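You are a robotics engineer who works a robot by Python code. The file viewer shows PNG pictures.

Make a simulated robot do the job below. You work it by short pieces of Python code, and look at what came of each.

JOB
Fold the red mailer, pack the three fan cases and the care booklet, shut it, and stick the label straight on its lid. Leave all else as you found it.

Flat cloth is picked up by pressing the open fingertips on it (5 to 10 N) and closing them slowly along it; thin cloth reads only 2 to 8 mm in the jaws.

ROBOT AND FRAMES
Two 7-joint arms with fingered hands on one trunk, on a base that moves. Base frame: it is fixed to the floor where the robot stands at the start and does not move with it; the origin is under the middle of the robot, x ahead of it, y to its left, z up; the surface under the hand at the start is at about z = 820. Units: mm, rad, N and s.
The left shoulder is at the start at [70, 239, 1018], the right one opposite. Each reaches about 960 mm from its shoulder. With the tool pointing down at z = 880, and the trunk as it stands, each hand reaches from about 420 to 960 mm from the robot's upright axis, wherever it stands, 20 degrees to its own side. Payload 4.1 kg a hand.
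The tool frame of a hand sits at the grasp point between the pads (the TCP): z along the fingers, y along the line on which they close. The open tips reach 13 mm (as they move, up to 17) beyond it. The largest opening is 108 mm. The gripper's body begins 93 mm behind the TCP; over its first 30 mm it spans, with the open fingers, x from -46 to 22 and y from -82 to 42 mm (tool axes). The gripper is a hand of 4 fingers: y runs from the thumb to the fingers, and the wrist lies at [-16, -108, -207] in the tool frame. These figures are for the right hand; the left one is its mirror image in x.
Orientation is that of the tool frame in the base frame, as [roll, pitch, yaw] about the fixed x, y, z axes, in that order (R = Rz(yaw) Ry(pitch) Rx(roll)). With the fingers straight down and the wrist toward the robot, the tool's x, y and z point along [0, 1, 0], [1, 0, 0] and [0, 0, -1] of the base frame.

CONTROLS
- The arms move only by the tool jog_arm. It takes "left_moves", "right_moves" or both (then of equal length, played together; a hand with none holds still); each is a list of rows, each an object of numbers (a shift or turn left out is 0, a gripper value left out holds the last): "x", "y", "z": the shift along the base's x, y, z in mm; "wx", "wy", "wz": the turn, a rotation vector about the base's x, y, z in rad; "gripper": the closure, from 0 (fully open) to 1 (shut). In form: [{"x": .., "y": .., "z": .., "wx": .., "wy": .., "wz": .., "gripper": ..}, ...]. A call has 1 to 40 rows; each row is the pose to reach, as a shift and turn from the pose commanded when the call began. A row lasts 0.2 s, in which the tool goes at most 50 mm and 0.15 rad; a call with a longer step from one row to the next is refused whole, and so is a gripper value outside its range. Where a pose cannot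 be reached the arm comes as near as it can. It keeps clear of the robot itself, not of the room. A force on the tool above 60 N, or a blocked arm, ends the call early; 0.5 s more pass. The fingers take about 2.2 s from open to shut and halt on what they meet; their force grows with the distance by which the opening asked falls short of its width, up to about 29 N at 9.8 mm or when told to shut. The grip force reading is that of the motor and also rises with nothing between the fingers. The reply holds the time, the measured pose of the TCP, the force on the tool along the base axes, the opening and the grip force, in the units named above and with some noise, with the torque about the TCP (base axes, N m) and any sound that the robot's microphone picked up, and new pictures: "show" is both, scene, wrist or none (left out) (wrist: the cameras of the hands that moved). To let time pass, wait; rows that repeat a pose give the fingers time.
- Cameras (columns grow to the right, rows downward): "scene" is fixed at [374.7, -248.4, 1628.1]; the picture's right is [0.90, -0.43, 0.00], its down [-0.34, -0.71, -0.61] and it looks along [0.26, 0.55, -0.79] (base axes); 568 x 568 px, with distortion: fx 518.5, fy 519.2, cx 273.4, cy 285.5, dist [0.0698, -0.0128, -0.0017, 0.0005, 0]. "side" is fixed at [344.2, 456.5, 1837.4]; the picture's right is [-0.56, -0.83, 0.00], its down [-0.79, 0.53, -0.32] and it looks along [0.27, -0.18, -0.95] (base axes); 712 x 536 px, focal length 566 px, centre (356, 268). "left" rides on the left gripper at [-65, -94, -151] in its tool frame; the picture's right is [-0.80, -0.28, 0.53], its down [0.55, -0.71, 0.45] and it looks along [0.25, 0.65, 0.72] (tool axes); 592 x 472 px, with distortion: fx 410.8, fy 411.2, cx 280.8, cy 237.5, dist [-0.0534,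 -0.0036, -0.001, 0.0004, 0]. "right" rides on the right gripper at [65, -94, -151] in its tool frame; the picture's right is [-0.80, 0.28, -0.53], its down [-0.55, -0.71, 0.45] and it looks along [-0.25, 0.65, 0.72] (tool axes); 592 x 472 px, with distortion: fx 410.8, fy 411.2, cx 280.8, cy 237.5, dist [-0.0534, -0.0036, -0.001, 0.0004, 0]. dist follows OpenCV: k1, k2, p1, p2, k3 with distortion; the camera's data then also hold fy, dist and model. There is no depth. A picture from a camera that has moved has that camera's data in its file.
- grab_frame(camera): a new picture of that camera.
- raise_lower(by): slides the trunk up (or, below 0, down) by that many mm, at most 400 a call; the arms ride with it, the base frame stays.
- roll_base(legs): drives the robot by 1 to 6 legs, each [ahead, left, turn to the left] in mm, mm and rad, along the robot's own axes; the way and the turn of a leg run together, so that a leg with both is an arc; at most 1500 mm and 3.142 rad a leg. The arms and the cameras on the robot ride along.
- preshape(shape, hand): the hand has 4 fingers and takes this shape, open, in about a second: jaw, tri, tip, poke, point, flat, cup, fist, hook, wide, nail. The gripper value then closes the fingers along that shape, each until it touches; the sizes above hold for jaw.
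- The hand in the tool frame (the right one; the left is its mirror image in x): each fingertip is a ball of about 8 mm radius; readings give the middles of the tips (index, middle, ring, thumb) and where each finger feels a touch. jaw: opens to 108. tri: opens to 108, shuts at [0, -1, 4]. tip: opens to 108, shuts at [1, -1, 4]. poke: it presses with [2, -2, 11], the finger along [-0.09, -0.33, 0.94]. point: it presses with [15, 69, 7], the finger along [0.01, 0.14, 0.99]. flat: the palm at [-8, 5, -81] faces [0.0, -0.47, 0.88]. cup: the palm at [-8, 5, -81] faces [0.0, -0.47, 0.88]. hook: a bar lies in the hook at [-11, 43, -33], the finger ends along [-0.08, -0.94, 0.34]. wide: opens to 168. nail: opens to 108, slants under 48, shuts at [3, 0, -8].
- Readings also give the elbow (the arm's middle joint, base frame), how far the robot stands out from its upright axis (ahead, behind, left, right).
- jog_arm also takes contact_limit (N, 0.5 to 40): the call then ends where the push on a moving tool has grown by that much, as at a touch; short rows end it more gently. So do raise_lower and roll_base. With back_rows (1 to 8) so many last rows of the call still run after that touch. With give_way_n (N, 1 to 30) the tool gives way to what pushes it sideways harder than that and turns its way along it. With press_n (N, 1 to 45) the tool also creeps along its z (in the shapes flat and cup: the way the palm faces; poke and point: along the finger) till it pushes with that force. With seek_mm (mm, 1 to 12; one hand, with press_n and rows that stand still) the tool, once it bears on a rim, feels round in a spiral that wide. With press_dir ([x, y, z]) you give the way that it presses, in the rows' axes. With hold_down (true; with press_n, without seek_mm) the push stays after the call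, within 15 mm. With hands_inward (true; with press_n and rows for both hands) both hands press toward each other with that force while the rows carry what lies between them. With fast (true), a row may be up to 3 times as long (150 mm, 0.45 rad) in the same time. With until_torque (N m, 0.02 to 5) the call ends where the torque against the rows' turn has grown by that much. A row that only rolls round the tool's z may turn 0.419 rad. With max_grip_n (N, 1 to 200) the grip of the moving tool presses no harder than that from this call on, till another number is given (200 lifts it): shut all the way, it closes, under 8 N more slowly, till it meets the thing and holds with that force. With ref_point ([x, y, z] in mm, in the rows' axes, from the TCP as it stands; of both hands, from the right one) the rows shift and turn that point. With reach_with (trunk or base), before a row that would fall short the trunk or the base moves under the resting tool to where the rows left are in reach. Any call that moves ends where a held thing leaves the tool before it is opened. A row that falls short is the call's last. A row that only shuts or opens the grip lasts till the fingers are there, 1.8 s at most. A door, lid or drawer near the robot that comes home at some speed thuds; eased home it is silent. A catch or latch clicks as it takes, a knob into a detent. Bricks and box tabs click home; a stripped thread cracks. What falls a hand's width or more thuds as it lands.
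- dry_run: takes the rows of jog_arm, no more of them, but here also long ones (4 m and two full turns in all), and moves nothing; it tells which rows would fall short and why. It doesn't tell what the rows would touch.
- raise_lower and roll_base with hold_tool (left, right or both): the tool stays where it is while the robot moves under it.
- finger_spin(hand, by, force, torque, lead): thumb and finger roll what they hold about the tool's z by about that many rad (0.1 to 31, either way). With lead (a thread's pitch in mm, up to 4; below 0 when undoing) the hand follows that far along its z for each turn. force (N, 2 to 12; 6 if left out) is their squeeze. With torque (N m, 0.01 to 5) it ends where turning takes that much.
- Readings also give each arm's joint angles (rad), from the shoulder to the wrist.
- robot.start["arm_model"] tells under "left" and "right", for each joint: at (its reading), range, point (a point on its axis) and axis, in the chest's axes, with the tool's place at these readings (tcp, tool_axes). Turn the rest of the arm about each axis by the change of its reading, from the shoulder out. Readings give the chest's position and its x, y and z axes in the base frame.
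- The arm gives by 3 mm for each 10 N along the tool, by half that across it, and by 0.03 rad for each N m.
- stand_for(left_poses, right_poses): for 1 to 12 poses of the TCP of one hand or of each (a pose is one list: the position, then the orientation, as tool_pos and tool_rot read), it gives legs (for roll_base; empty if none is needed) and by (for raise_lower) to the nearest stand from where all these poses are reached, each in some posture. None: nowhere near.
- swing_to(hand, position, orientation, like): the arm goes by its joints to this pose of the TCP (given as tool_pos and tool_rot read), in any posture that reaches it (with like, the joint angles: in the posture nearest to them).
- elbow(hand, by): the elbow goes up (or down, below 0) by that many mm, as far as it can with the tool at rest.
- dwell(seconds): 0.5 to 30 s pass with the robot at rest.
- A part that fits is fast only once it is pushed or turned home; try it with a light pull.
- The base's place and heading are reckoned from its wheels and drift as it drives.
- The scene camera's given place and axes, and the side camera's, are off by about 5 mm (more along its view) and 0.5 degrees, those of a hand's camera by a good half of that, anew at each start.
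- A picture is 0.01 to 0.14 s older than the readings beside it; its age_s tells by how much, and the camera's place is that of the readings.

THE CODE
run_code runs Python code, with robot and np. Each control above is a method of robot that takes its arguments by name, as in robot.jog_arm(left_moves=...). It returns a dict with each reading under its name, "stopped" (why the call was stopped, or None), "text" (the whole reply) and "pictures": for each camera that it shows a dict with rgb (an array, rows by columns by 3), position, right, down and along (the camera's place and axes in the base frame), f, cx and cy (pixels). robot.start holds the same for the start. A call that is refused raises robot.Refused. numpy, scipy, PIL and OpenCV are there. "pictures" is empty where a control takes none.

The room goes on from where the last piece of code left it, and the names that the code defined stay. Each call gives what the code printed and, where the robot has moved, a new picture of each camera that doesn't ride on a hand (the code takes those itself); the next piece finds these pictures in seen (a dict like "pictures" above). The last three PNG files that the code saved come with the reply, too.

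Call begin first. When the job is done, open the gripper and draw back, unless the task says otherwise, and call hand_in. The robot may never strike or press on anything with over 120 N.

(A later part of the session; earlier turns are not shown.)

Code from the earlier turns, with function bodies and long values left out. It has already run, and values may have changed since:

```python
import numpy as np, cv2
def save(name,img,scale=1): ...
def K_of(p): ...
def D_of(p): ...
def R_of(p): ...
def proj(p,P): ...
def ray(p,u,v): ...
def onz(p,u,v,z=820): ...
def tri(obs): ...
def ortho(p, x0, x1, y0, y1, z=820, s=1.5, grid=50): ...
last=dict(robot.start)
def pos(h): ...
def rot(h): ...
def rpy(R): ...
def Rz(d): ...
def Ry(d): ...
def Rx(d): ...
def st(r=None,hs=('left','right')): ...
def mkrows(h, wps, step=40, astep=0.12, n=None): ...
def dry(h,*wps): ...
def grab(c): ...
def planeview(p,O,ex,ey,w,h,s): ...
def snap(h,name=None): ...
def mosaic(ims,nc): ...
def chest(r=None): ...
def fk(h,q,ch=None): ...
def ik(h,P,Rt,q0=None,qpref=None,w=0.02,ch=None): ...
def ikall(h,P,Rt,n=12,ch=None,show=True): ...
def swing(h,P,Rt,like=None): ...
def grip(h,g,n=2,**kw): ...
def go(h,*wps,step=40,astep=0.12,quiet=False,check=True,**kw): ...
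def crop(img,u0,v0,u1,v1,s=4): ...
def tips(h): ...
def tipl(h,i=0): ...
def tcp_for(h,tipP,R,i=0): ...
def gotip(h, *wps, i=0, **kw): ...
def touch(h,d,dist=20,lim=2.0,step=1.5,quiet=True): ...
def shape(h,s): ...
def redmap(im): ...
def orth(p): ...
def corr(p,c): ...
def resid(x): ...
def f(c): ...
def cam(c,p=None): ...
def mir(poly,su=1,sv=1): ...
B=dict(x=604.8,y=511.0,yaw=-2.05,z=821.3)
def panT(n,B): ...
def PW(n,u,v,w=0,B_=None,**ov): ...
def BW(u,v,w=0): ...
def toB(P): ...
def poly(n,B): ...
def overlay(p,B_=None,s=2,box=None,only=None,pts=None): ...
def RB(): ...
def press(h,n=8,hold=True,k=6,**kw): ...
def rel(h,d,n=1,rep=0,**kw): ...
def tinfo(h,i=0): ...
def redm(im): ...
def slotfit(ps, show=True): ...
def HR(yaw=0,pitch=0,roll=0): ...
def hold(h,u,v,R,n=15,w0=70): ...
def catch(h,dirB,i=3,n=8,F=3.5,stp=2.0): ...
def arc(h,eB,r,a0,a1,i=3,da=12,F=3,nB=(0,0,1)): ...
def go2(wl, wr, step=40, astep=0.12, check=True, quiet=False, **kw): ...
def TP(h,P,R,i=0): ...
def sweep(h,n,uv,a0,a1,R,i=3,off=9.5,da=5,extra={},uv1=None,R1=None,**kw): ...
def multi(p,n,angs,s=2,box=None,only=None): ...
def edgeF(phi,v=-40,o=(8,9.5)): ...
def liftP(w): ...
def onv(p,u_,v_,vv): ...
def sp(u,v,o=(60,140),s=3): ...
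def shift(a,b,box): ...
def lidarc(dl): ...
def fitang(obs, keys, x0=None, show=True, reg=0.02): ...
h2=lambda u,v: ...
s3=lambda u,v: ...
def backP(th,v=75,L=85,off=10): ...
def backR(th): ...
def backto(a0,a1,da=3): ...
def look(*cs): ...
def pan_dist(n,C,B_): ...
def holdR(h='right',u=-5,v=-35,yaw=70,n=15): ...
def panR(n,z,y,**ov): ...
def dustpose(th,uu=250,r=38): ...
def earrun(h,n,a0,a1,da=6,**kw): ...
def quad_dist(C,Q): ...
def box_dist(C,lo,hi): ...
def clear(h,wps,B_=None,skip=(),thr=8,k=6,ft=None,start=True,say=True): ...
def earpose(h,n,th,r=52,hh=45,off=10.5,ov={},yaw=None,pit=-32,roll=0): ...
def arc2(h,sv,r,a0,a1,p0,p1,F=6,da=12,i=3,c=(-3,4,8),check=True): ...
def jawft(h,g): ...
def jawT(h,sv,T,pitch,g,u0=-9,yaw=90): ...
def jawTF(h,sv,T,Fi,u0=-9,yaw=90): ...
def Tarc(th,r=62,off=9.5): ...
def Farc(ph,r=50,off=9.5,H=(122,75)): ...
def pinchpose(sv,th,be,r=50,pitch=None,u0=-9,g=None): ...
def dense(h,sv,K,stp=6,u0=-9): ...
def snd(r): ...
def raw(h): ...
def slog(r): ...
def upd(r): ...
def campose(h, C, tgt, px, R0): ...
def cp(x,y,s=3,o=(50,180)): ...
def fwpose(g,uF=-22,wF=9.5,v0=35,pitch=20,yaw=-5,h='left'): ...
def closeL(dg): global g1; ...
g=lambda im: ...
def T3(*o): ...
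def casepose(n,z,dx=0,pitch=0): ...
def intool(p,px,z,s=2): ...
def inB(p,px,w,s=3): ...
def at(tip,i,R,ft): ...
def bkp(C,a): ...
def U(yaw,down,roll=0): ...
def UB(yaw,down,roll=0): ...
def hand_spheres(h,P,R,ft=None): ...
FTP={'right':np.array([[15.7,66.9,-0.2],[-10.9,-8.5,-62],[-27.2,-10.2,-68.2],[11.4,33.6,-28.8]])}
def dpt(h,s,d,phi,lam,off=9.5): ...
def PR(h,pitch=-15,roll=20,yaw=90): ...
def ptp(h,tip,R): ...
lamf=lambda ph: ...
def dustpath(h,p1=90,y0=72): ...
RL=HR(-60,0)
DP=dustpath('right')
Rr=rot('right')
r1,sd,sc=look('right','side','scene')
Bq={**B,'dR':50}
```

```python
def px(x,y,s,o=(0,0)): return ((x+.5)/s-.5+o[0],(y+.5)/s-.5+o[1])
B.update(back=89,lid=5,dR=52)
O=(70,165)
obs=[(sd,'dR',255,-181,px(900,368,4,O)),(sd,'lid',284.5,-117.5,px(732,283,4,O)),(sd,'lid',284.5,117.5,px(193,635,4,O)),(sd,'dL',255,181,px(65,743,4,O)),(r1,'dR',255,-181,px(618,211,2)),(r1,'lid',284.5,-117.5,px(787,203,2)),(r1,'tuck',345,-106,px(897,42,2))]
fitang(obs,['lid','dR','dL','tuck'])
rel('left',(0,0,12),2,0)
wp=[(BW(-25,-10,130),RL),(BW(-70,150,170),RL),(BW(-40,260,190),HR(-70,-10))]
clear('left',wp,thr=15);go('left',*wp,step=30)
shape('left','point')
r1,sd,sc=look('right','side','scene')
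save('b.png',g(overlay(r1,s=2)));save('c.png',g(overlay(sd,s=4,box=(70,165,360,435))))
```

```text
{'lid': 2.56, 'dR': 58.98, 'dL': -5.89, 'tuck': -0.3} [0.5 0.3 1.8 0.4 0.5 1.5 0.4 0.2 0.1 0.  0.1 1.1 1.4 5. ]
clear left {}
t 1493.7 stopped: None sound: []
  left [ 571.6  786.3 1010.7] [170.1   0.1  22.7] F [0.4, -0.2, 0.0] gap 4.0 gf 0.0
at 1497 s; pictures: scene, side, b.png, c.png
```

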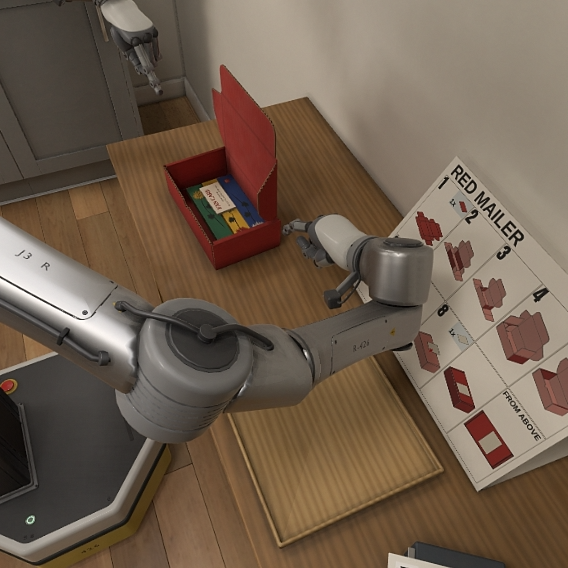

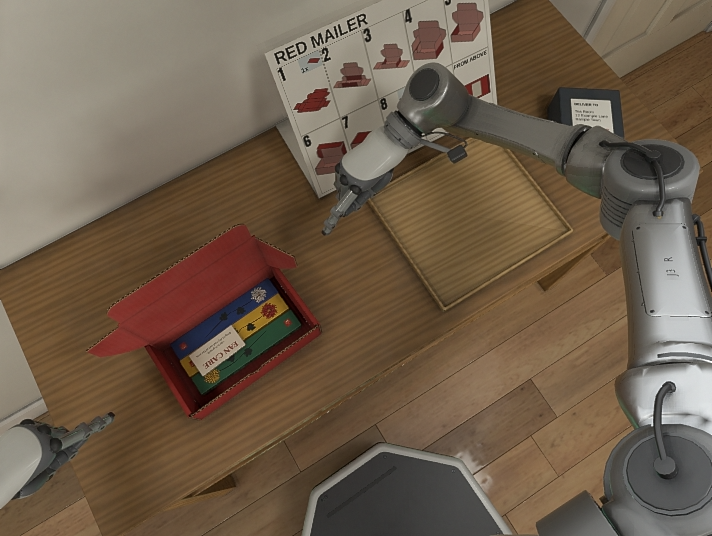

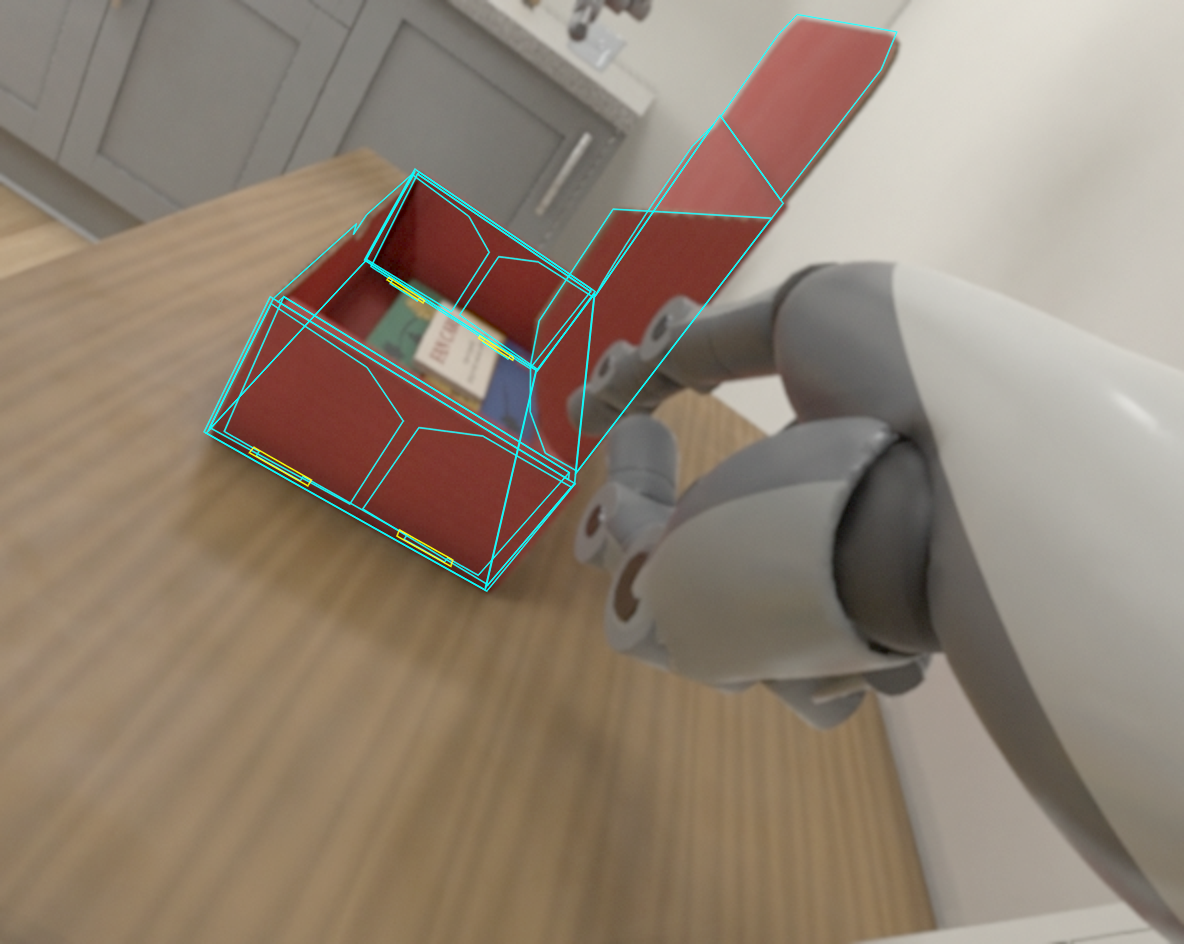

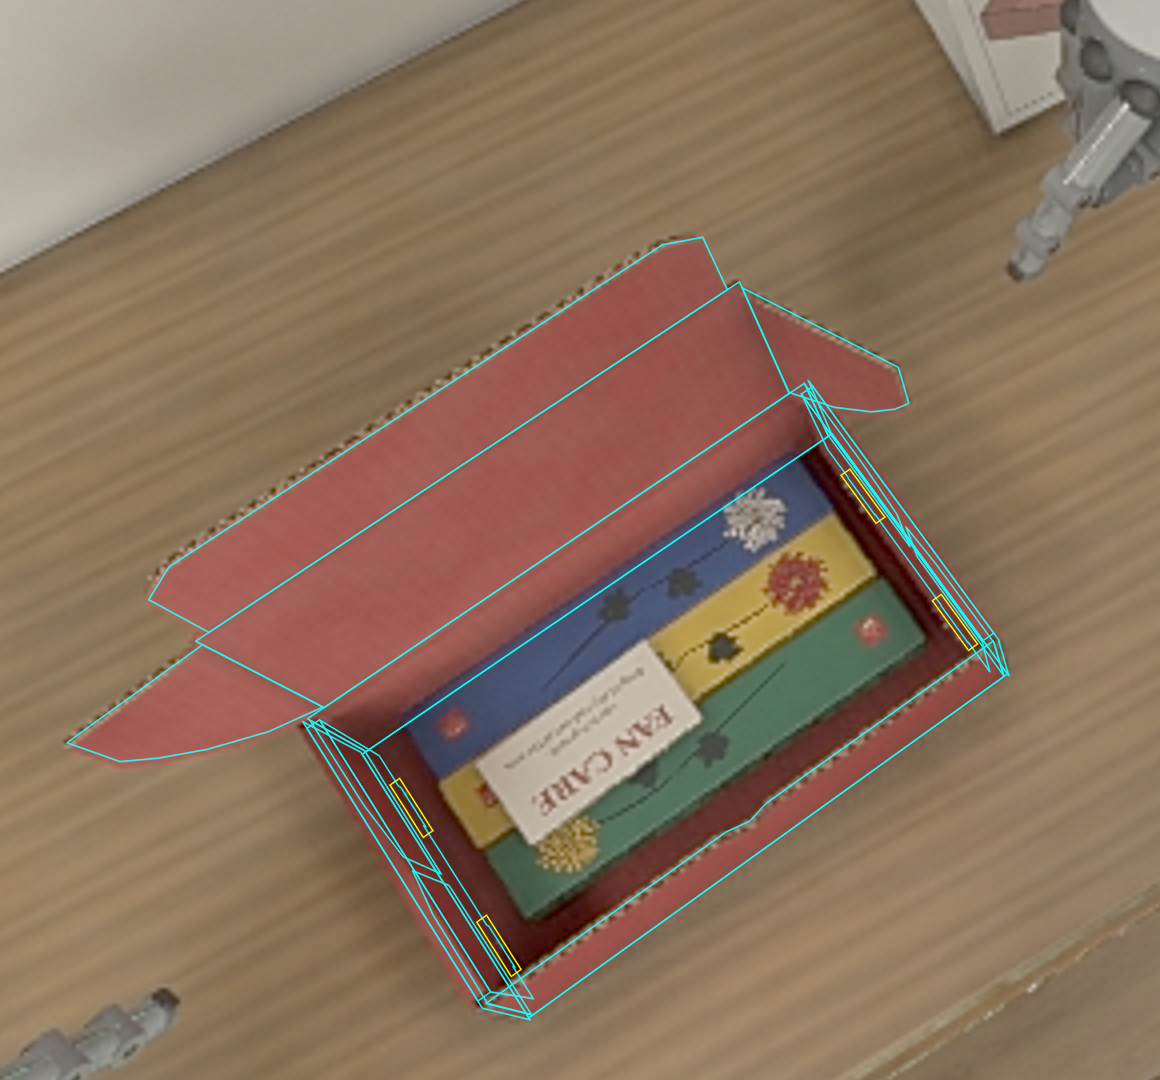

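```python
go('right',(BW(-60,-270,170),HR(70,-10)),step=30)
shape('right','jaw');grip('right',0.97,2,max_grip_n=200)
for yw in(30,45,60):
    print(yw,end=' ');clear('right',[(BW(-14,-25,33),HR(yw,0))],B_={**B,'lid':17},start=False,thr=30,skip=('other','floor','table'))
RRh=HR(45,0)
wp=[(BW(-90,-150,170),RRh),(BW(-35,-35,135),RRh),(BW(-14,-25,70),RRh),(BW(-14,-25,42),RRh)]
c=clear('right',wp,thr=15)
assert all(v[0]>8 for v in c.values())
go('right',*wp,step=30);print(last['right_joint angles'],last['right_elbow'])
touch('right',(0,0,-1),15,lim=3);r=press('right',14);tinfo('right')
lamf=lambda ph:np.interp(ph,[-6,15,38,60,80,97],[0,6,9,8,6,5])
def dustpath(h,p0=-6,p1=90,y0=80,s=52):
    out=[]
    for ph in np.r_[np.arange(p0,p1,7.5),p1]:
        R=PR(h,np.interp(ph,[0,45],[-12,-20]),np.interp(ph,[0,60],[14,3]),np.interp(ph,[0,45],[y0,88]))
        out.append((ph,ptp(h,dpt(h,s,np.interp(ph,[0,45],[44,42]),ph,lamf(ph)),R)))
    return out
DP=dustpath('left')
for ph,w in DP[::3]:
    Bq={**B,'dL':ph,'lid':B['lid']+lamf(ph)}
    c=clear('left',[w],B_=Bq,start=False,thr=25,skip=('dL',),say=False)
    C,r_,nm=hand_spheres('left',*w);d=pan_dist('dL',C,Bq)-r_;o=np.argsort(d)[:3]
    print(ph,c,[(nm[j],round(float(d[j]),1)) for j in o])
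R0=DP[0][1][1]
wp=[ptp('left',BW(20,240,160),PR('left',-10,5,75)),ptp('left',dpt('left',58,95,-6,0,off=20),R0),ptp('left',dpt('left',52,44,-6,0,off=20),R0)]
clear('left',wp,thr=15);dry('left',*wp,*[w for ph,w in DP])
```

```text
t 1498.2 stopped: None sound: []
  right [578.7 255.8 991.4] [170.    0.1 162.8] F [0.0, 0.5, 0.5] gap 103.6 gf 0.1
30 clear right {'front': (19.9, 'th', 1.0), 'back': (25.1, 'f2', 1.0), 'lid': (11.3, 'palm', 1.0), 'table': (22.4, 'tip0', 1.0)}
45 clear right {'front': (23.5, 'th', 0.0), 'back': (26.0, 'f2', 1.0), 'lid': (10.4, 'palm', 1.0), 'table': (22.4, 'tip0', 1.0)}
60 clear right {'front': (28.6, 'th', 0.0), 'lid': (12.0, 'palm', 1.0), 'tuck': (18.1, 'wrist', 0.0), 'dR': (23.8, 'flange', 0.0), 'table': (22.4, 'tip0', 1.0)}
clear right {}
t 1509.5 stopped: None sound: []
  right [611.  503.7 861.5] [-179.7    0.1  137.5] F [0.0, -0.6, 0.4] gap 4.7 gf 0.0
[1.161, 0.654, -1.892, 1.864, 0.215, -0.674, 1.398] [501.9, 115.2, 1232.7]
right tip [-12.2  -9.   27.3] F [-0.1 -2.4 15.9] touch [[7.7, 13.8, 11.2], None, None, [4.2, -14.5, 12.7]]  []
-6.0 {} [('tip0', -1.2), ('f0', 2.3), ('f0', 6.7)]
16.5 {} [('tip0', -0.4), ('f0', 4.3), ('f0', 9.9)]
39.0 {} [('tip0', 0.6), ('f0', 5.3), ('f0', 10.7)]
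61.5 {} [('tip0', 1.5), ('f0', 4.9), ('f0', 9.2)]
84.0 {} [('tip0', 2.0), ('f0', 4.2), ('f0', 7.2)]
clear left {'dL': (9.3, 'tip0', 3.0)}
every row is in reach
left fingertips at the last pose, as now bent (base frame): [[644.0, 656.0, 937.0], [664.0, 745.0, 972.0], [680.0, 752.0, 977.0], [645.0, 695.0, 956.0]]
at 1514 s; pictures: scene, side
```

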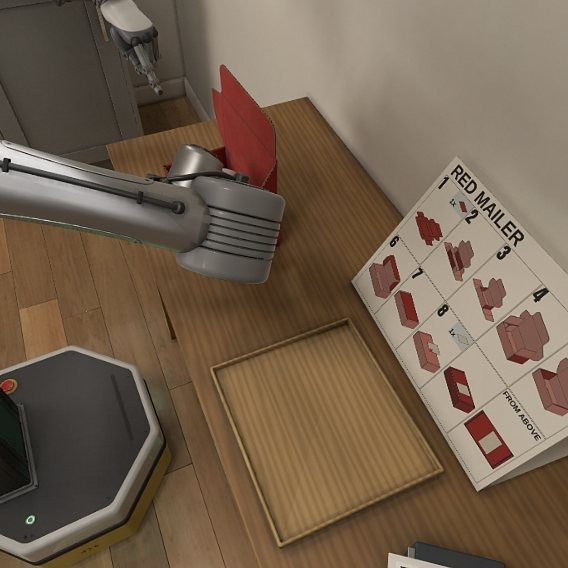

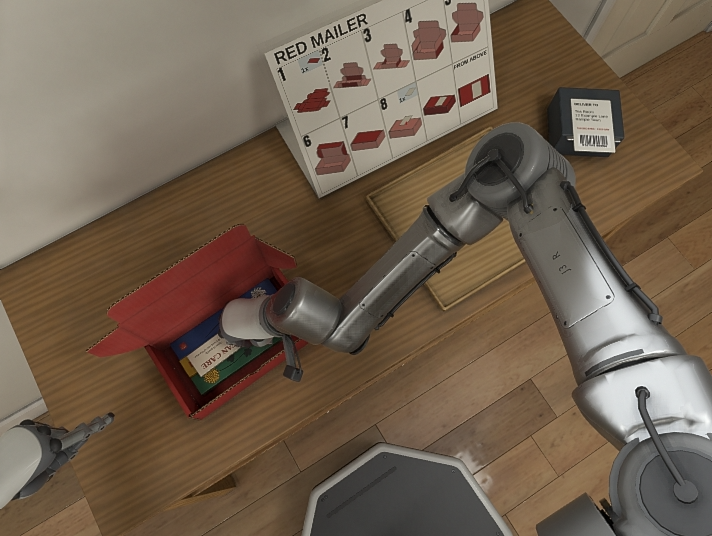

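```python
FTP['left']=np.array(last['left_fingertips']);print(FTP['left'])
DP=dustpath('left')
wp=[ptp('left',BW(20,240,160),PR('left',-10,5,75)),ptp('left',dpt('left',58,95,-6,0,off=20),R0),ptp('left',dpt('left',52,44,-6,0,off=20),R0)]
go('left',*wp,step=25);print(last['left_joint angles'],last['left_elbow'])
l1,=look('left');save('a.png',g(overlay(l1,s=2)))
r=go('left',*[w for ph,w in DP if ph<=62],step=5,astep=0.05,contact_limit=7);
r=upd(robot.dwell(seconds=1.0));tinfo('left');tinfo('right')
l2,sd=look('left','side');Bq={**B,'dL':58,'lid':B['lid']+10}
save('b.png',g(overlay(l2,Bq,s=2)));save('c.png',g(overlay(sd,Bq,s=4,box=(70,165,360,435))))
```

```text
[[-15.2  63.4   3.5]
 [ 10.7  -6.9 -60.7]
 [ 26.8 -10.  -67.6]
 [-10.2  33.2 -28.5]]
t 1516.4 stopped: None sound: []
  left [712.9 754.  935.1] [167.6  13.6   9.7] F [1.0, -0.3, 0.2] gap 0.0 gf 0.1
[1.176, 0.958, -1.916, 1.075, -0.07, 0.983, 1.314] [460.9, 972.5, 1285.2]
t 1521.5 stopped: None sound: []
  left [658.6 735.6 919.7] [160.    3.2   4.1] F [1.2, 1.8, 0.1] gap 0.0 gf 0.0
left tip [ 32.7 142.1 123.1] F [2.1 1.2 0.4] touch [[-19.3, 74.8, 6.2], None, None, None]  []
right tip [-13.3  -8.8  25.9] F [-1.7 -1.2 14.9] touch [None, None, None, [4.0, -14.8, 13.1]]  []
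at 1523 s; pictures: scene, side, a.png, b.png, c.png
```

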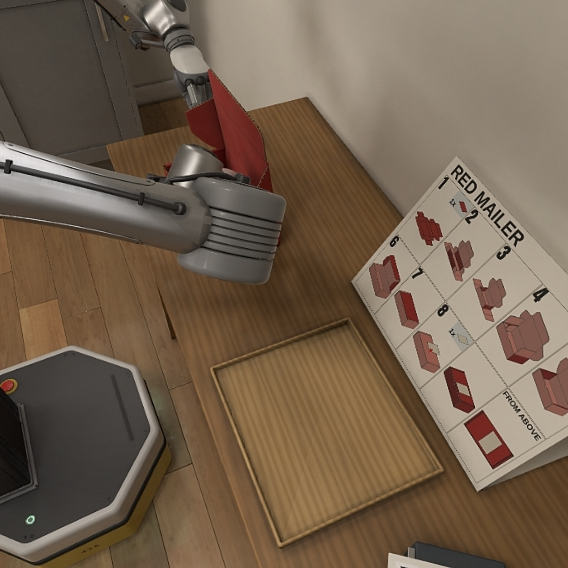

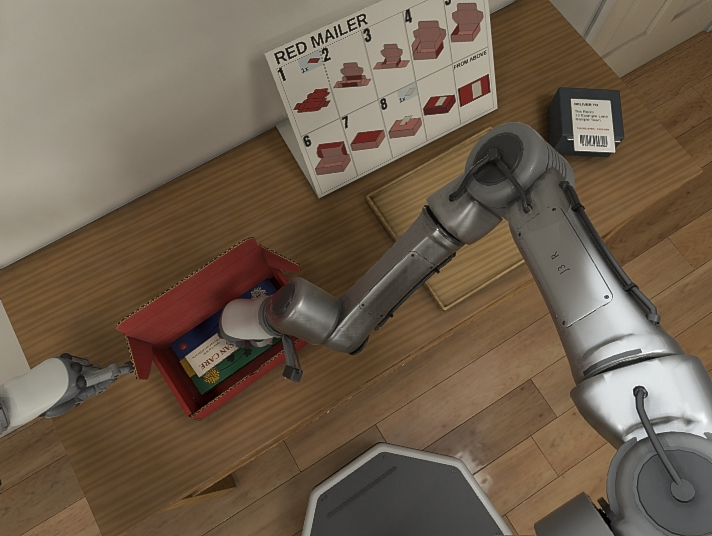

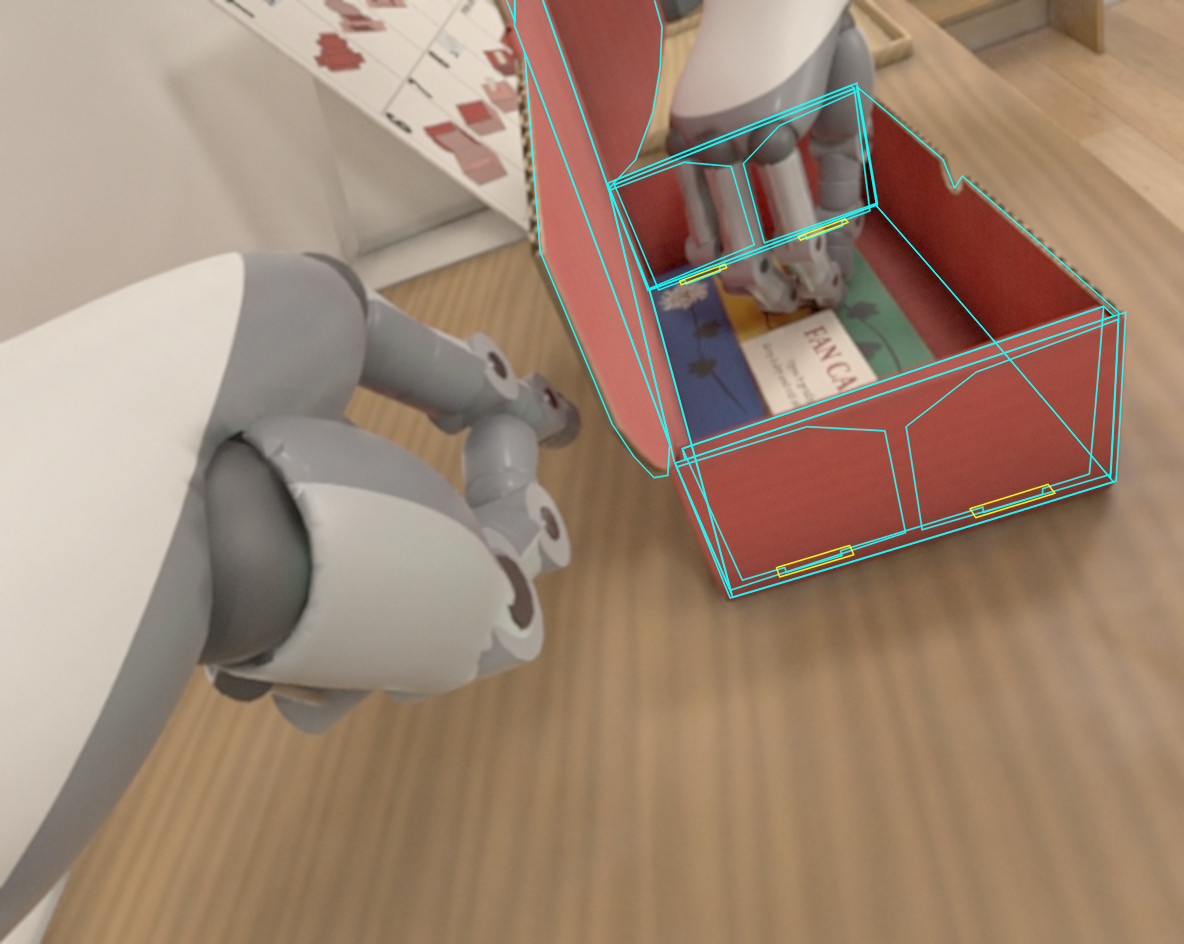

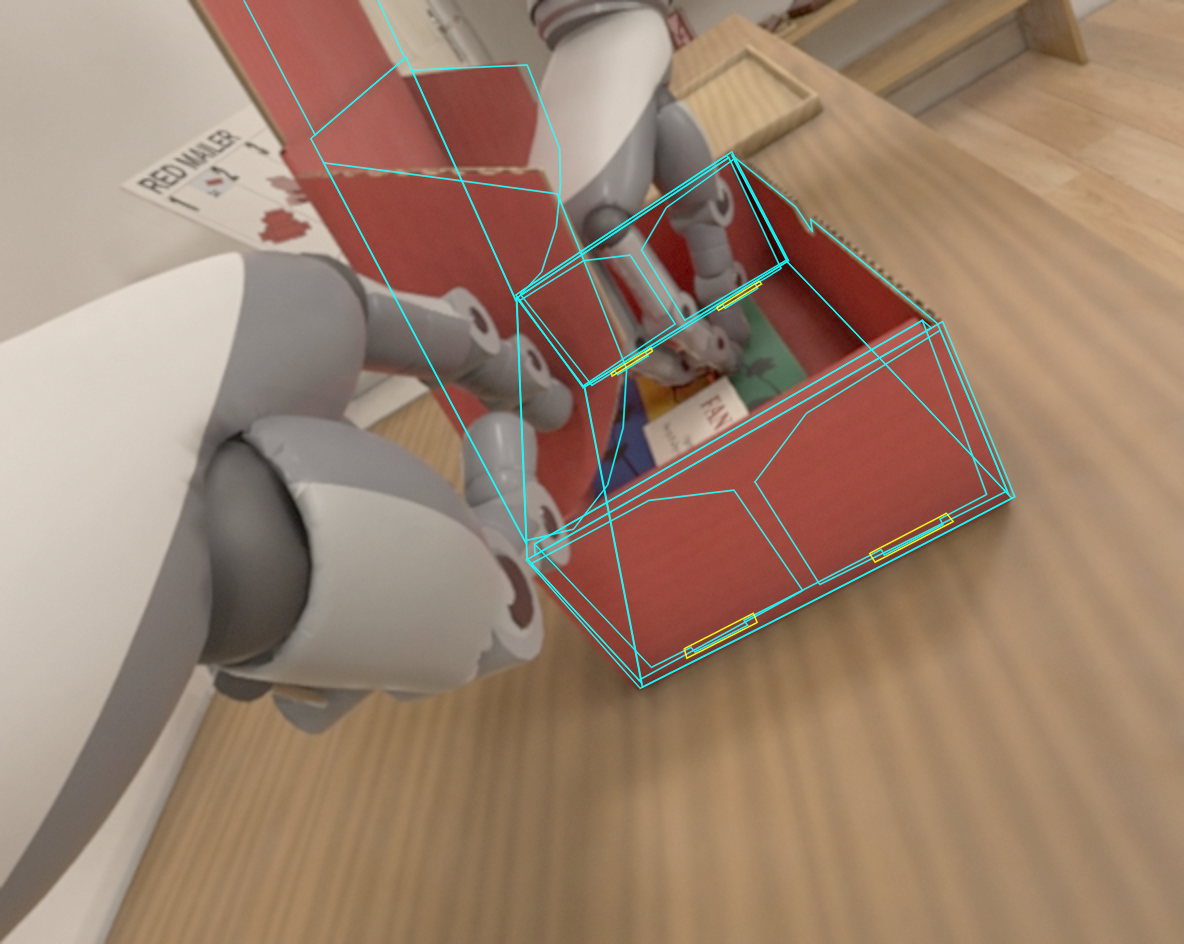

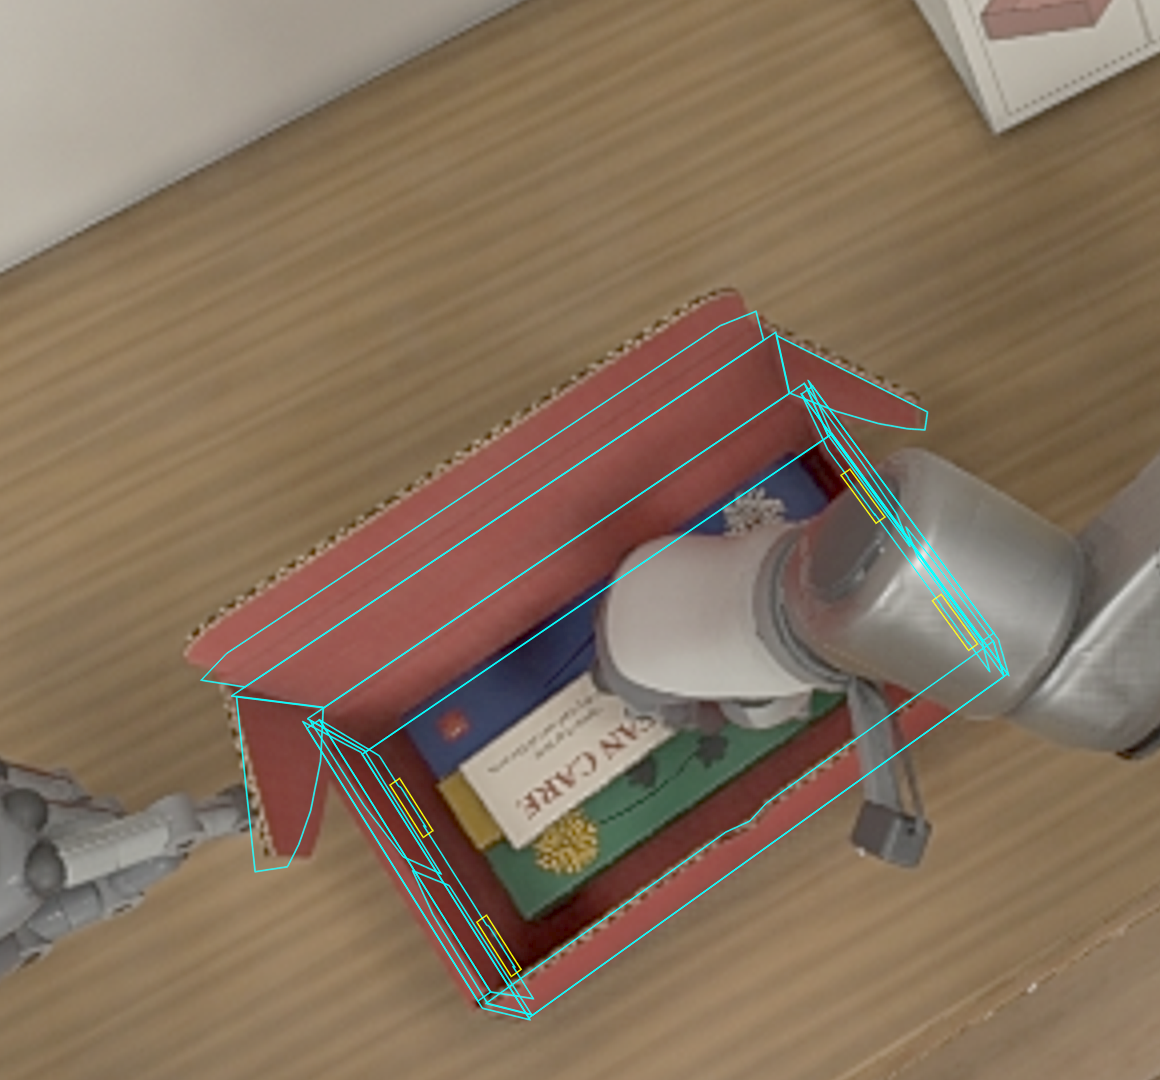

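```python
FTP['left']=np.array(last['left_fingertips']);print(FTP['left'])
DP=dustpath('left',p1=88)
r=go('left',*[w for ph,w in DP if ph>67],step=4,astep=0.05,contact_limit=5);
r=upd(robot.dwell(seconds=0.8));tinfo('left')
l2,sd=look('left','side');Bq={**B,'dL':88,'lid':B['lid']+6}
save('a.png',g(overlay(sd,Bq,s=4,box=(70,165,360,435))))
Rl=rot('left')
r=go('left',ptp('left',BW(38,150,125),Rl),ptp('left',BW(42,185,125),Rl),step=6,quiet=True)
r=go('left',ptp('left',BW(20,225,150),Rl),step=20)
l1,sd,sc=look('left','side','scene');Bq={**B,'dL':58}
save('b.png',g(overlay(l1,Bq,s=2)));save('c.png',g(overlay(sd,Bq,s=4,box=(70,165,360,435))))
```

```text
[[-14.9  68.5  -0.1]
 [ 10.7  -6.9 -60.7]
 [ 26.8 -10.  -67.6]
 [-11.1  34.4 -28.4]]
t 1524.9 stopped: None sound: []
  left [652.6 721.7 918.2] [160.    2.6   4.1] F [1.5, 2.0, 0.0] gap 103.7 gf 0.0
left tip [ 25.7 129.2 121.1] F [ 0.5  3.1 -1. ] touch [[-11.4, 74.6, 5.9], None, None, None]  []
t 1530.8 stopped: None sound: []
  left [640.8 819.4 948.3] [160.    2.4   3.9] F [0.0, -0.6, 0.3] gap 103.9 gf 0.1
at 1531 s; pictures: scene, side, a.png, b.png, c.png
```

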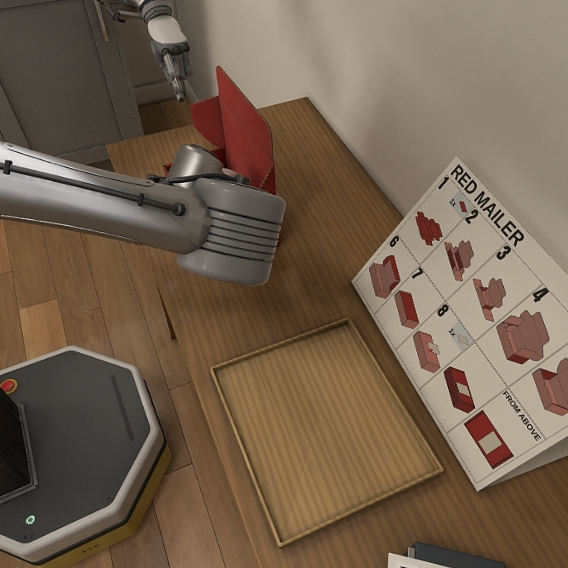

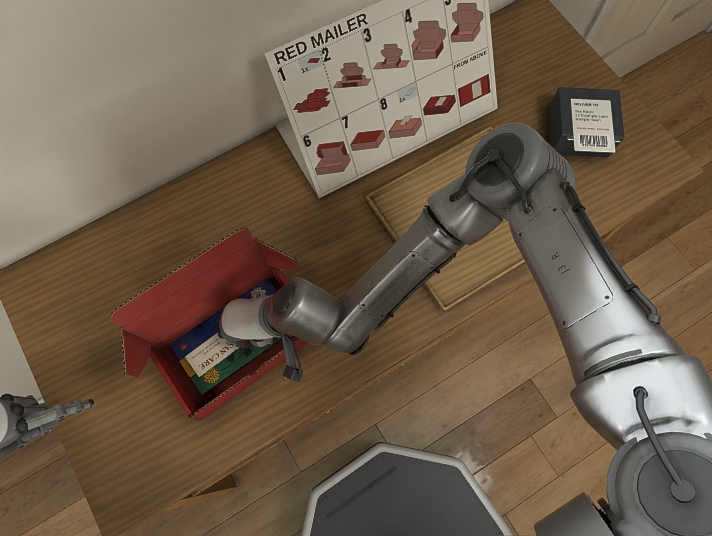

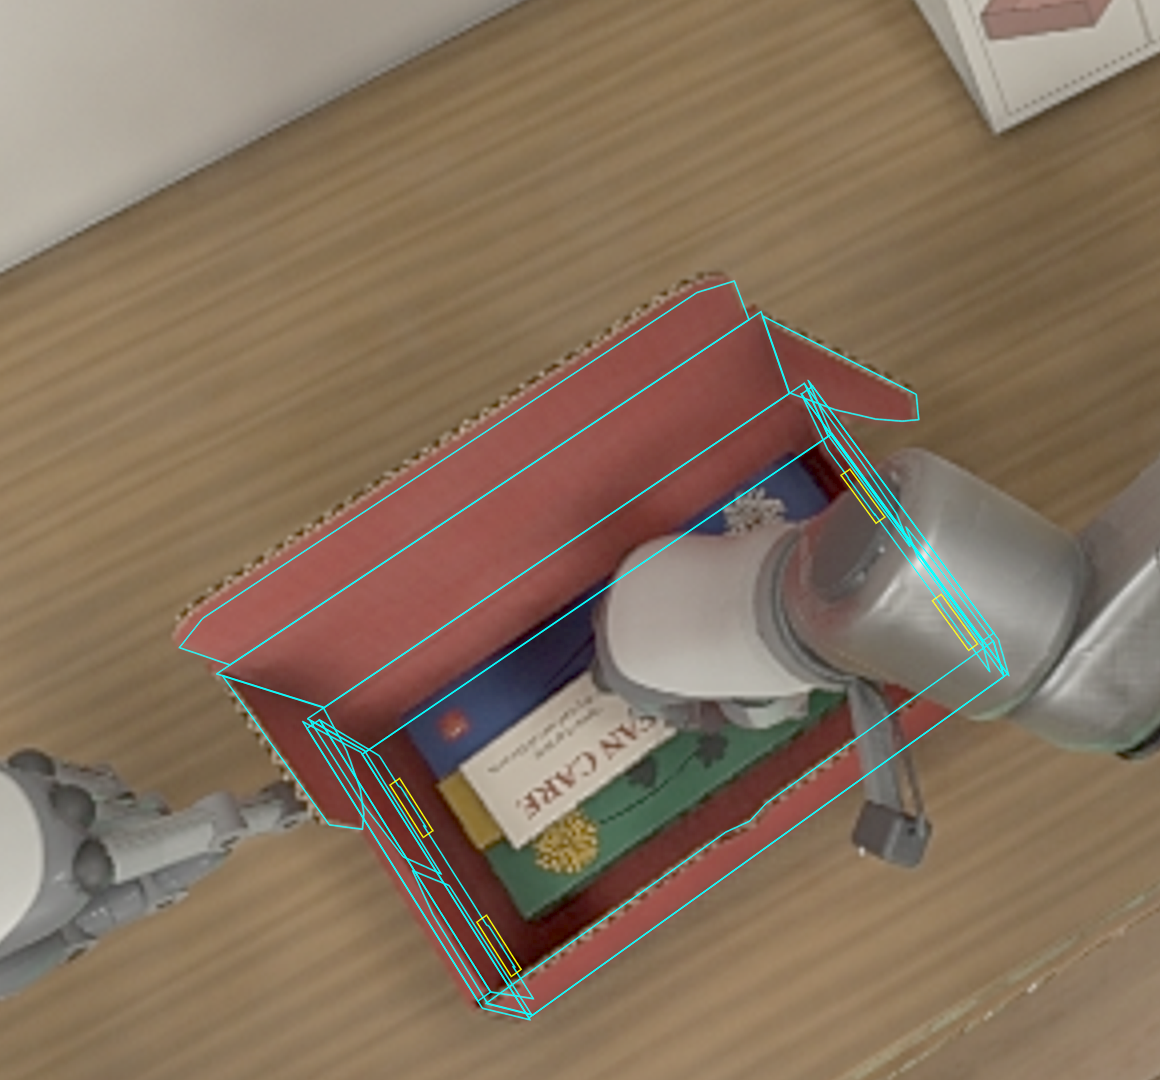

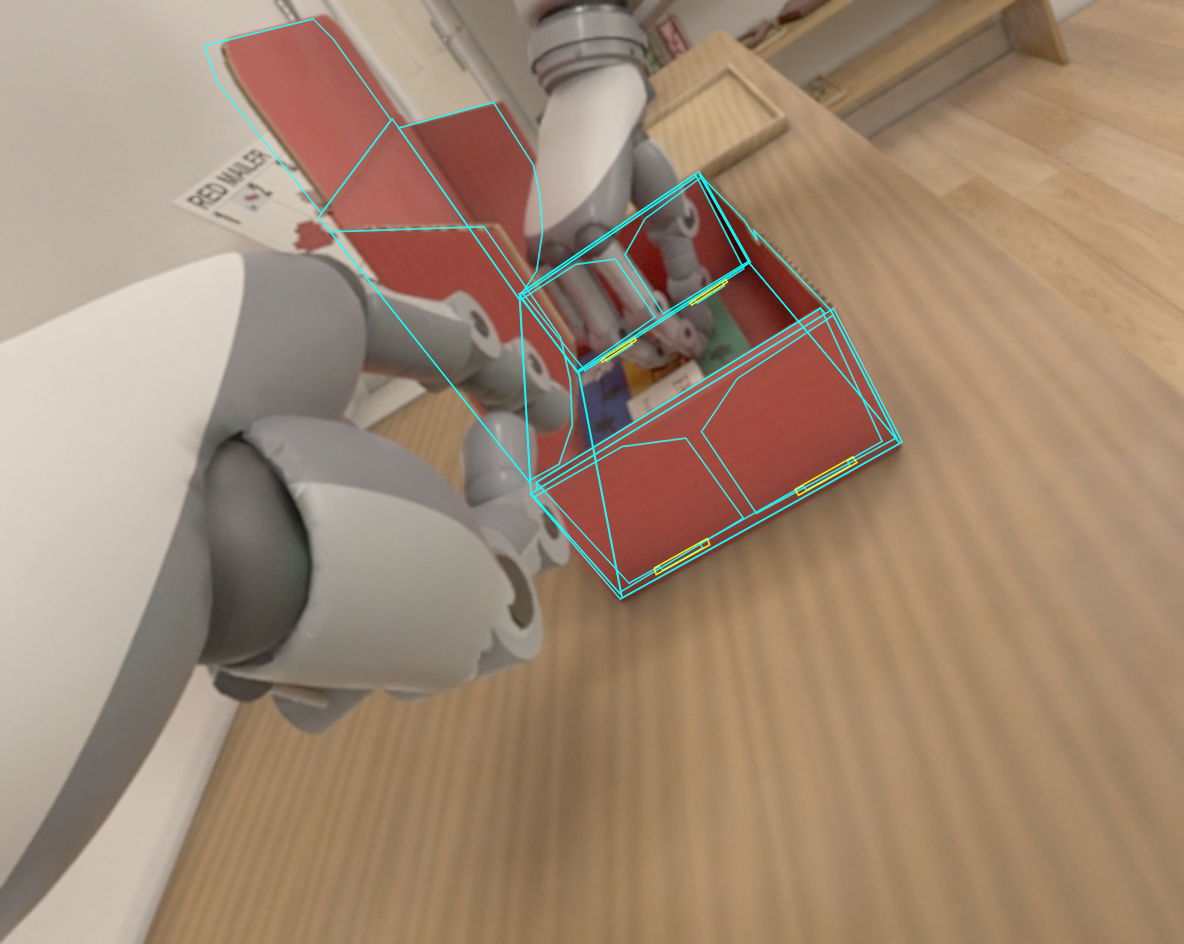

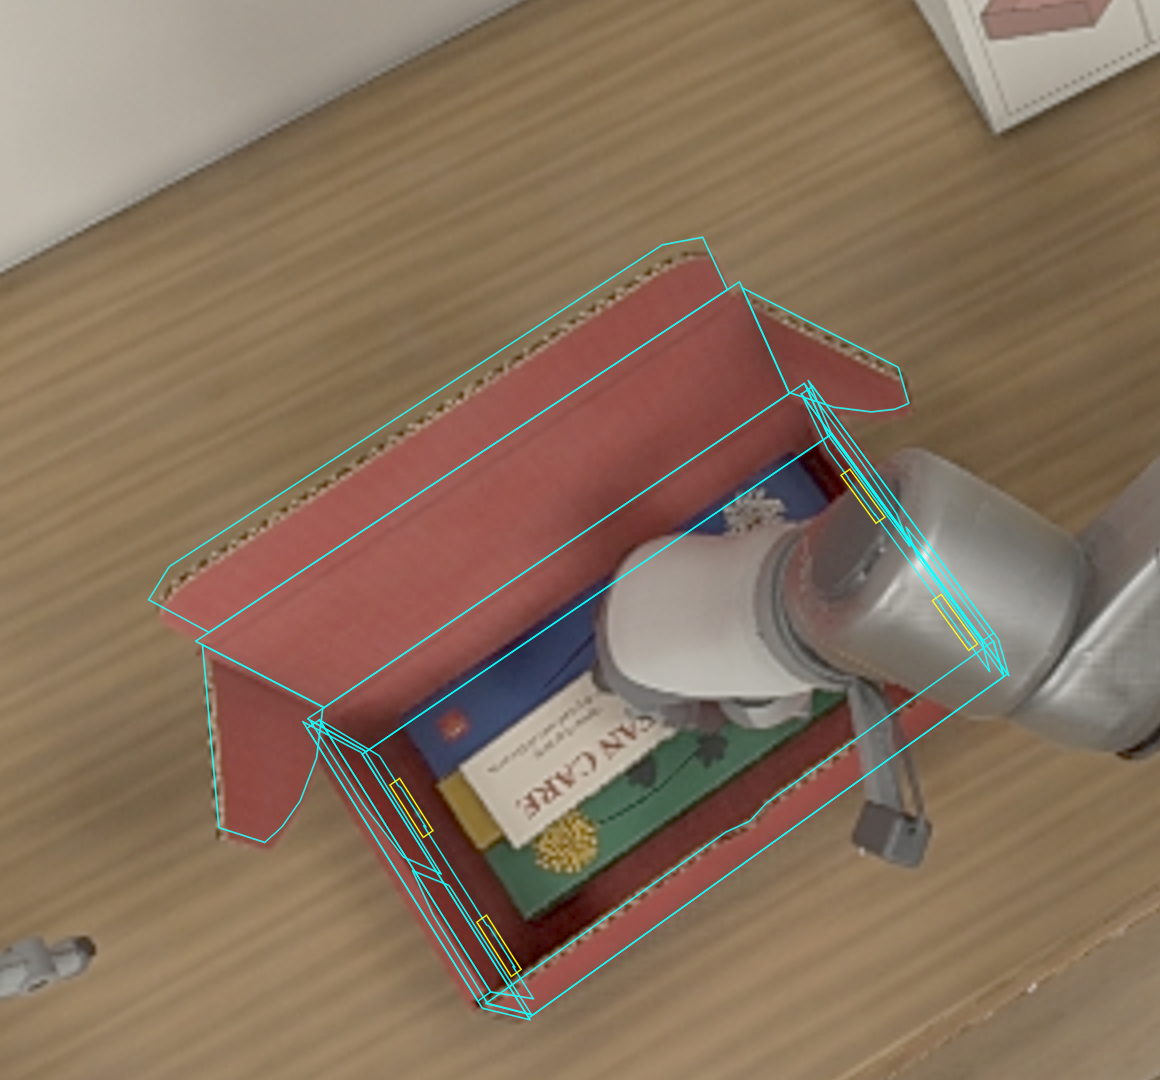

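```python
B.update(dL=57,lid=4.6)
rel('right',(0,0,12),2,0)
wp=[(BW(-14,-25,70),RRh),(BW(-35,-35,135),RRh),(BW(-100,-150,190),RRh),(BW(-80,-280,260),HR(70,-8))]
clear('right',wp,thr=15);go('right',*wp,step=30);shape('right','point');upd(robot.dwell(seconds=1));FTP['right']=np.array(last['right_fingertips'])
wp=[(BW(-120,280,200),HR(-50,-25))]
clear('left',wp,thr=15);go('left',*wp);shape('left','flat');upd(robot.dwell(seconds=1));FTF=np.array(last['left_fingertips']);print(FTF,FTP['right'])
Rf=HR(-10,-43)
def restr(s,v,lid,gap=0,R=Rf): return (PW('lid',144.5+s,v,9.5+gap,lid=lid)-R.apply(FTF[1]),R)
w=restr(124,-20,11);print(toB(w[0]).round(),toB(w[0]+Rf.apply(FTF)).round())
for tk in(0,60,80,90):
    Bq={**B,'lid':11,'tuck':tk};C,r_,nm=hand_spheres('left',*w);d=pan_dist('tuck',C,Bq)-r_;o=np.argsort(d)[:3]
    print(tk,clear('left',[w],B_=Bq,start=False,thr=20,skip=('tuck',),say=False),[(nm[j],round(float(d[j]),1)) for j in o])
ikall('left',*w,n=10);print(last['left_joint angles'],last['right_joint angles'])
def tkp(r,v,tk,lid,off=9.5): return PW('tuck',284.5+r,v,-off,tuck=tk,lid=lid)
def tuckpath(p1=90):
    return [(tk,ptp('right',tkp(48,-25,tk,11),HR(np.interp(tk,[0,90],[80,80]),np.interp(tk,[0,90],[-15,-8]),np.interp(tk,[0,40],[8,0])))) for tk in np.r_[np.arange(0,p1,7.5),p1]]
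for tk,wq in tuckpath()[::3]:
    Bq={**B,'lid':11,'tuck':tk};C,r_,nm=hand_spheres('right',*wq);d=pan_dist('tuck',C,Bq)-r_;o=np.argsort(d)[:3]
    print(tk,clear('right',[wq],B_=Bq,start=False,thr=20,skip=('tuck','other'),say=False),[(nm[j],round(float(d[j]),1)) for j in o])
ikall('right',*tuckpath()[0][1],n=10);
```

```text
clear right {}
t 1537.2 stopped: None sound: []
  right [ 556.9  243.8 1080.6] [171.9   0.3 162.8] F [-0.3, 0.4, -0.6] gap 3.7 gf 0.1
clear left {}
t 1543.2 stopped: None sound: []
  left [ 488.7  802.8 1021.4] [154.9  -0.3  42.7] F [-0.4, 0.3, -0.5] gap 0.1 gf 0.0
[[-12.8 104.1 -25.7]
 [ 11.4 114.1 -21.1]
 [ 35.  106.5 -25.4]
 [-14.2  52.3 -30.2]] [[ 14.9  68.1  -0.3]
 [ -9.9  -7.9 -58.4]
 [-27.1 -11.  -67.6]
 [ 11.   33.7 -29.2]]
[-28. -19. 100.] [[ 27. -42. 190.]
 [ 42. -20. 193.]
 [ 38.   5. 191.]
 [-13. -36. 158.]]
0 {'lid': (0.0, 'tip1', 0.0)} [('tip1', 9.1), ('tip2', 12.8), ('f1', 17.0)]
60 {'lid': (0.0, 'tip1', 0.0)} [('tip1', 9.1), ('f2', 9.9), ('f2', 11.1)]
80 {'lid': (0.0, 'tip1', 0.0)} [('f0', -8.3), ('f2', -7.8), ('f2', -1.6)]
90 {'lid': (0.0, 'tip1', 0.0)} [('f0', -9.8), ('f2', -9.3), ('f2', -8.5)]
left [-0.41 -0.35 -0.21  1.88 -2.73  0.21  2.33] elbow [ 48. 598. 990.] wrist [380. 550. 999.]
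left [ 0.22  0.39 -1.17  1.81 -1.05 -1.11  1.54] elbow [250. 856. 982.] wrist [380. 550. 999.]
left [ 0.17  0.39 -0.9   2.13  2.36  1.08 -2.05] elbow [235. 860. 980.] wrist [380. 550. 999.]
left [-0.06  0.17 -0.84  1.78 -1.19 -0.75  1.3 ] elbow [145. 780. 952.] wrist [380. 550. 999.]
[-0.421, 1.487, -0.326, 2.416, 0.63, -0.075, 0.326] [1.88, 1.484, -2.553, 2.162, 0.093, 0.288, 1.077]
0.0 {} [('thk', -7.3), ('tip0', 0.0), ('th', 3.7)]
22.5 {} [('thk', -2.5), ('tip0', -0.0), ('f0', 8.0)]
45.0 {} [('tip0', 0.0), ('thk', 4.9), ('f0', 11.3)]
67.5 {} [('tip0', -0.0), ('thk', 13.3), ('f0', 13.4)]
90.0 {'lid': (19.5, 'knR', 0.0)} [('tip0', -0.0), ('f0', 13.2), ('knR', 19.5)]
right [ 1.9   0.67 -2.35  1.45 -2.58 -0.72 -1.87] elbow [ 518.  182. 1490.] wrist [ 706.  277. 1229.]
right [ 1.21  0.92 -1.47  1.45 -0.65  0.75  1.91] elbow [ 476.   43. 1296.] wrist [ 706.  277. 1229.]
right [ 1.89 -0.33  2.52  1.76  2.01  1.88  0.62] elbow [ 479.  492. 1371.] wrist [ 706.  277. 1229.]
right [ 0.72  0.54 -0.42  1.77  1.51 -1.4  -0.51] elbow [ 429.  110. 1111.] wrist [ 706.  277. 1229.]
right [ 0.88  0.77 -0.75  1.78  1.74 -1.08 -0.52] elbow [ 447.   54. 1190.] wrist [ 706.  277. 1229.]
at 1546 s; pictures: scene, side
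```

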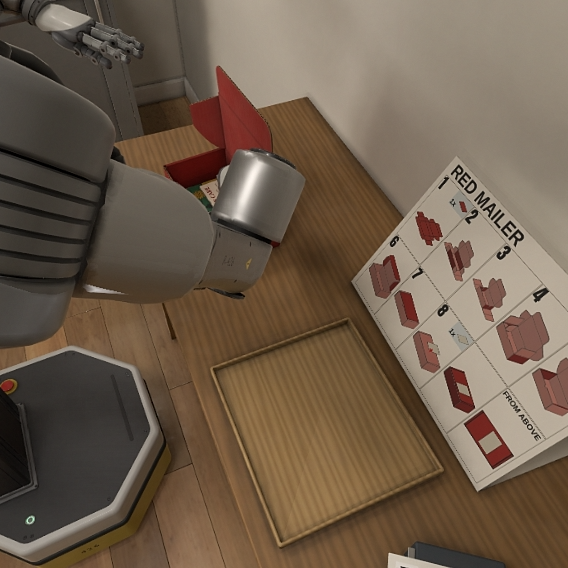

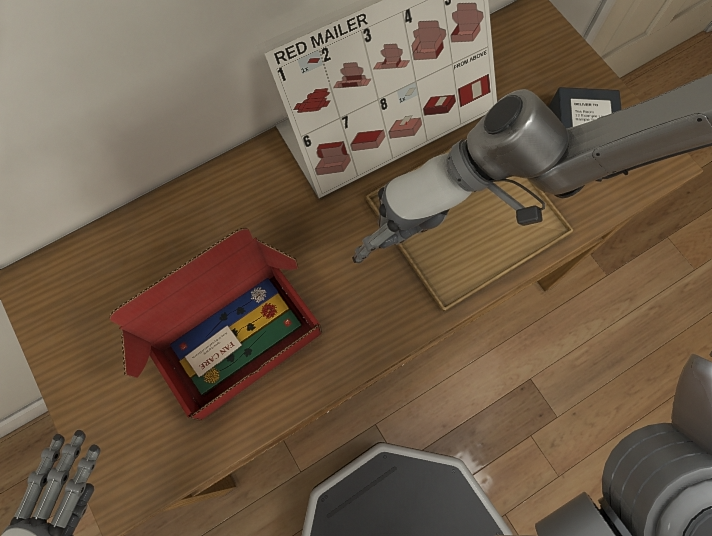

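```python
Rf=HR(-18,-48)
def restr(s,v,lid,gap=0): return (PW('lid',144.5+s,v,9.5+gap,lid=lid)-Rf.apply(FTF[1]),Rf)
w=restr(121,-10,10);print(toB(w[0]+Rf.apply(FTF)).round())
def tuckpath(p1=90,lid=10):
    return [(tk,ptp('right',tkp(50,-15,tk,lid),HR(np.interp(tk,[0,45],[92,82]),np.interp(tk,[0,90],[-6,-8]),np.interp(tk,[0,40],[10,0])))) for tk in np.r_[np.arange(0,p1,7.5),p1]]
for tk,wq in tuckpath()[::3]:
    Bq={**B,'lid':10,'tuck':tk};C,r_,nm=hand_spheres('right',*wq);d=pan_dist('tuck',C,Bq)-r_;o=np.argsort(d)[:3]
    print(tk,clear('right',[wq],B_=Bq,start=False,thr=20,skip=('tuck','other'),say=False),[(nm[j],round(float(d[j]),1)) for j in o])
wpl=[(restr(121,60,10,gap=110)[0],HR(-30,-42)),restr(121,-10,10,gap=45),restr(121,-10,10,gap=8)]
clear('left',wpl,thr=20);dry('left',*wpl,w)
Rt=tuckpath()[0][1][1]
wpr=[ptp('right',BW(40,-170,320),HR(85,-6,5)),ptp('right',tkp(105,-60,0,B['lid'],off=25),Rt),ptp('right',tkp(52,-15,0,B['lid'],off=22),Rt)]
clear('right',wpr,thr=20);dry('right',*wpr,*[w_ for t,w_ in tuckpath()])
```

```text
[[ 27. -30. 187.]
 [ 44. -10. 191.]
 [ 44.  15. 188.]
 [ -9. -19. 151.]]
0.0 {} [('tip0', -0.0), ('f0', 4.5), ('f0', 12.1)]
22.5 {} [('tip0', 0.0), ('f0', 8.3), ('thk', 10.6)]
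45.0 {} [('tip0', 0.0), ('thk', 11.2), ('f0', 11.3)]
67.5 {} [('tip0', 0.0), ('f0', 13.4), ('thk', 16.7)]
90.0 {} [('tip0', 0.0), ('f0', 13.3), ('thk', 19.0)]
clear left {'lid': (19.3, 'tip1', 3.0)}
every row is in reach
left fingertips at the last pose, as now bent (base frame): [[654.0, 498.0, 1008.0], [671.0, 520.0, 1012.0], [668.0, 544.0, 1010.0], [618.0, 507.0, 973.0]]
clear right {'tuck': (12.2, 'tip0', 3.0)}
every row is in reach
right fingertips at the last pose, as now bent (base frame): [[625.0, 512.0, 1034.0], [642.0, 426.0, 1082.0], [659.0, 421.0, 1090.0], [626.0, 474.0, 1058.0]]
at 1546 s; pictures: scene, side
```

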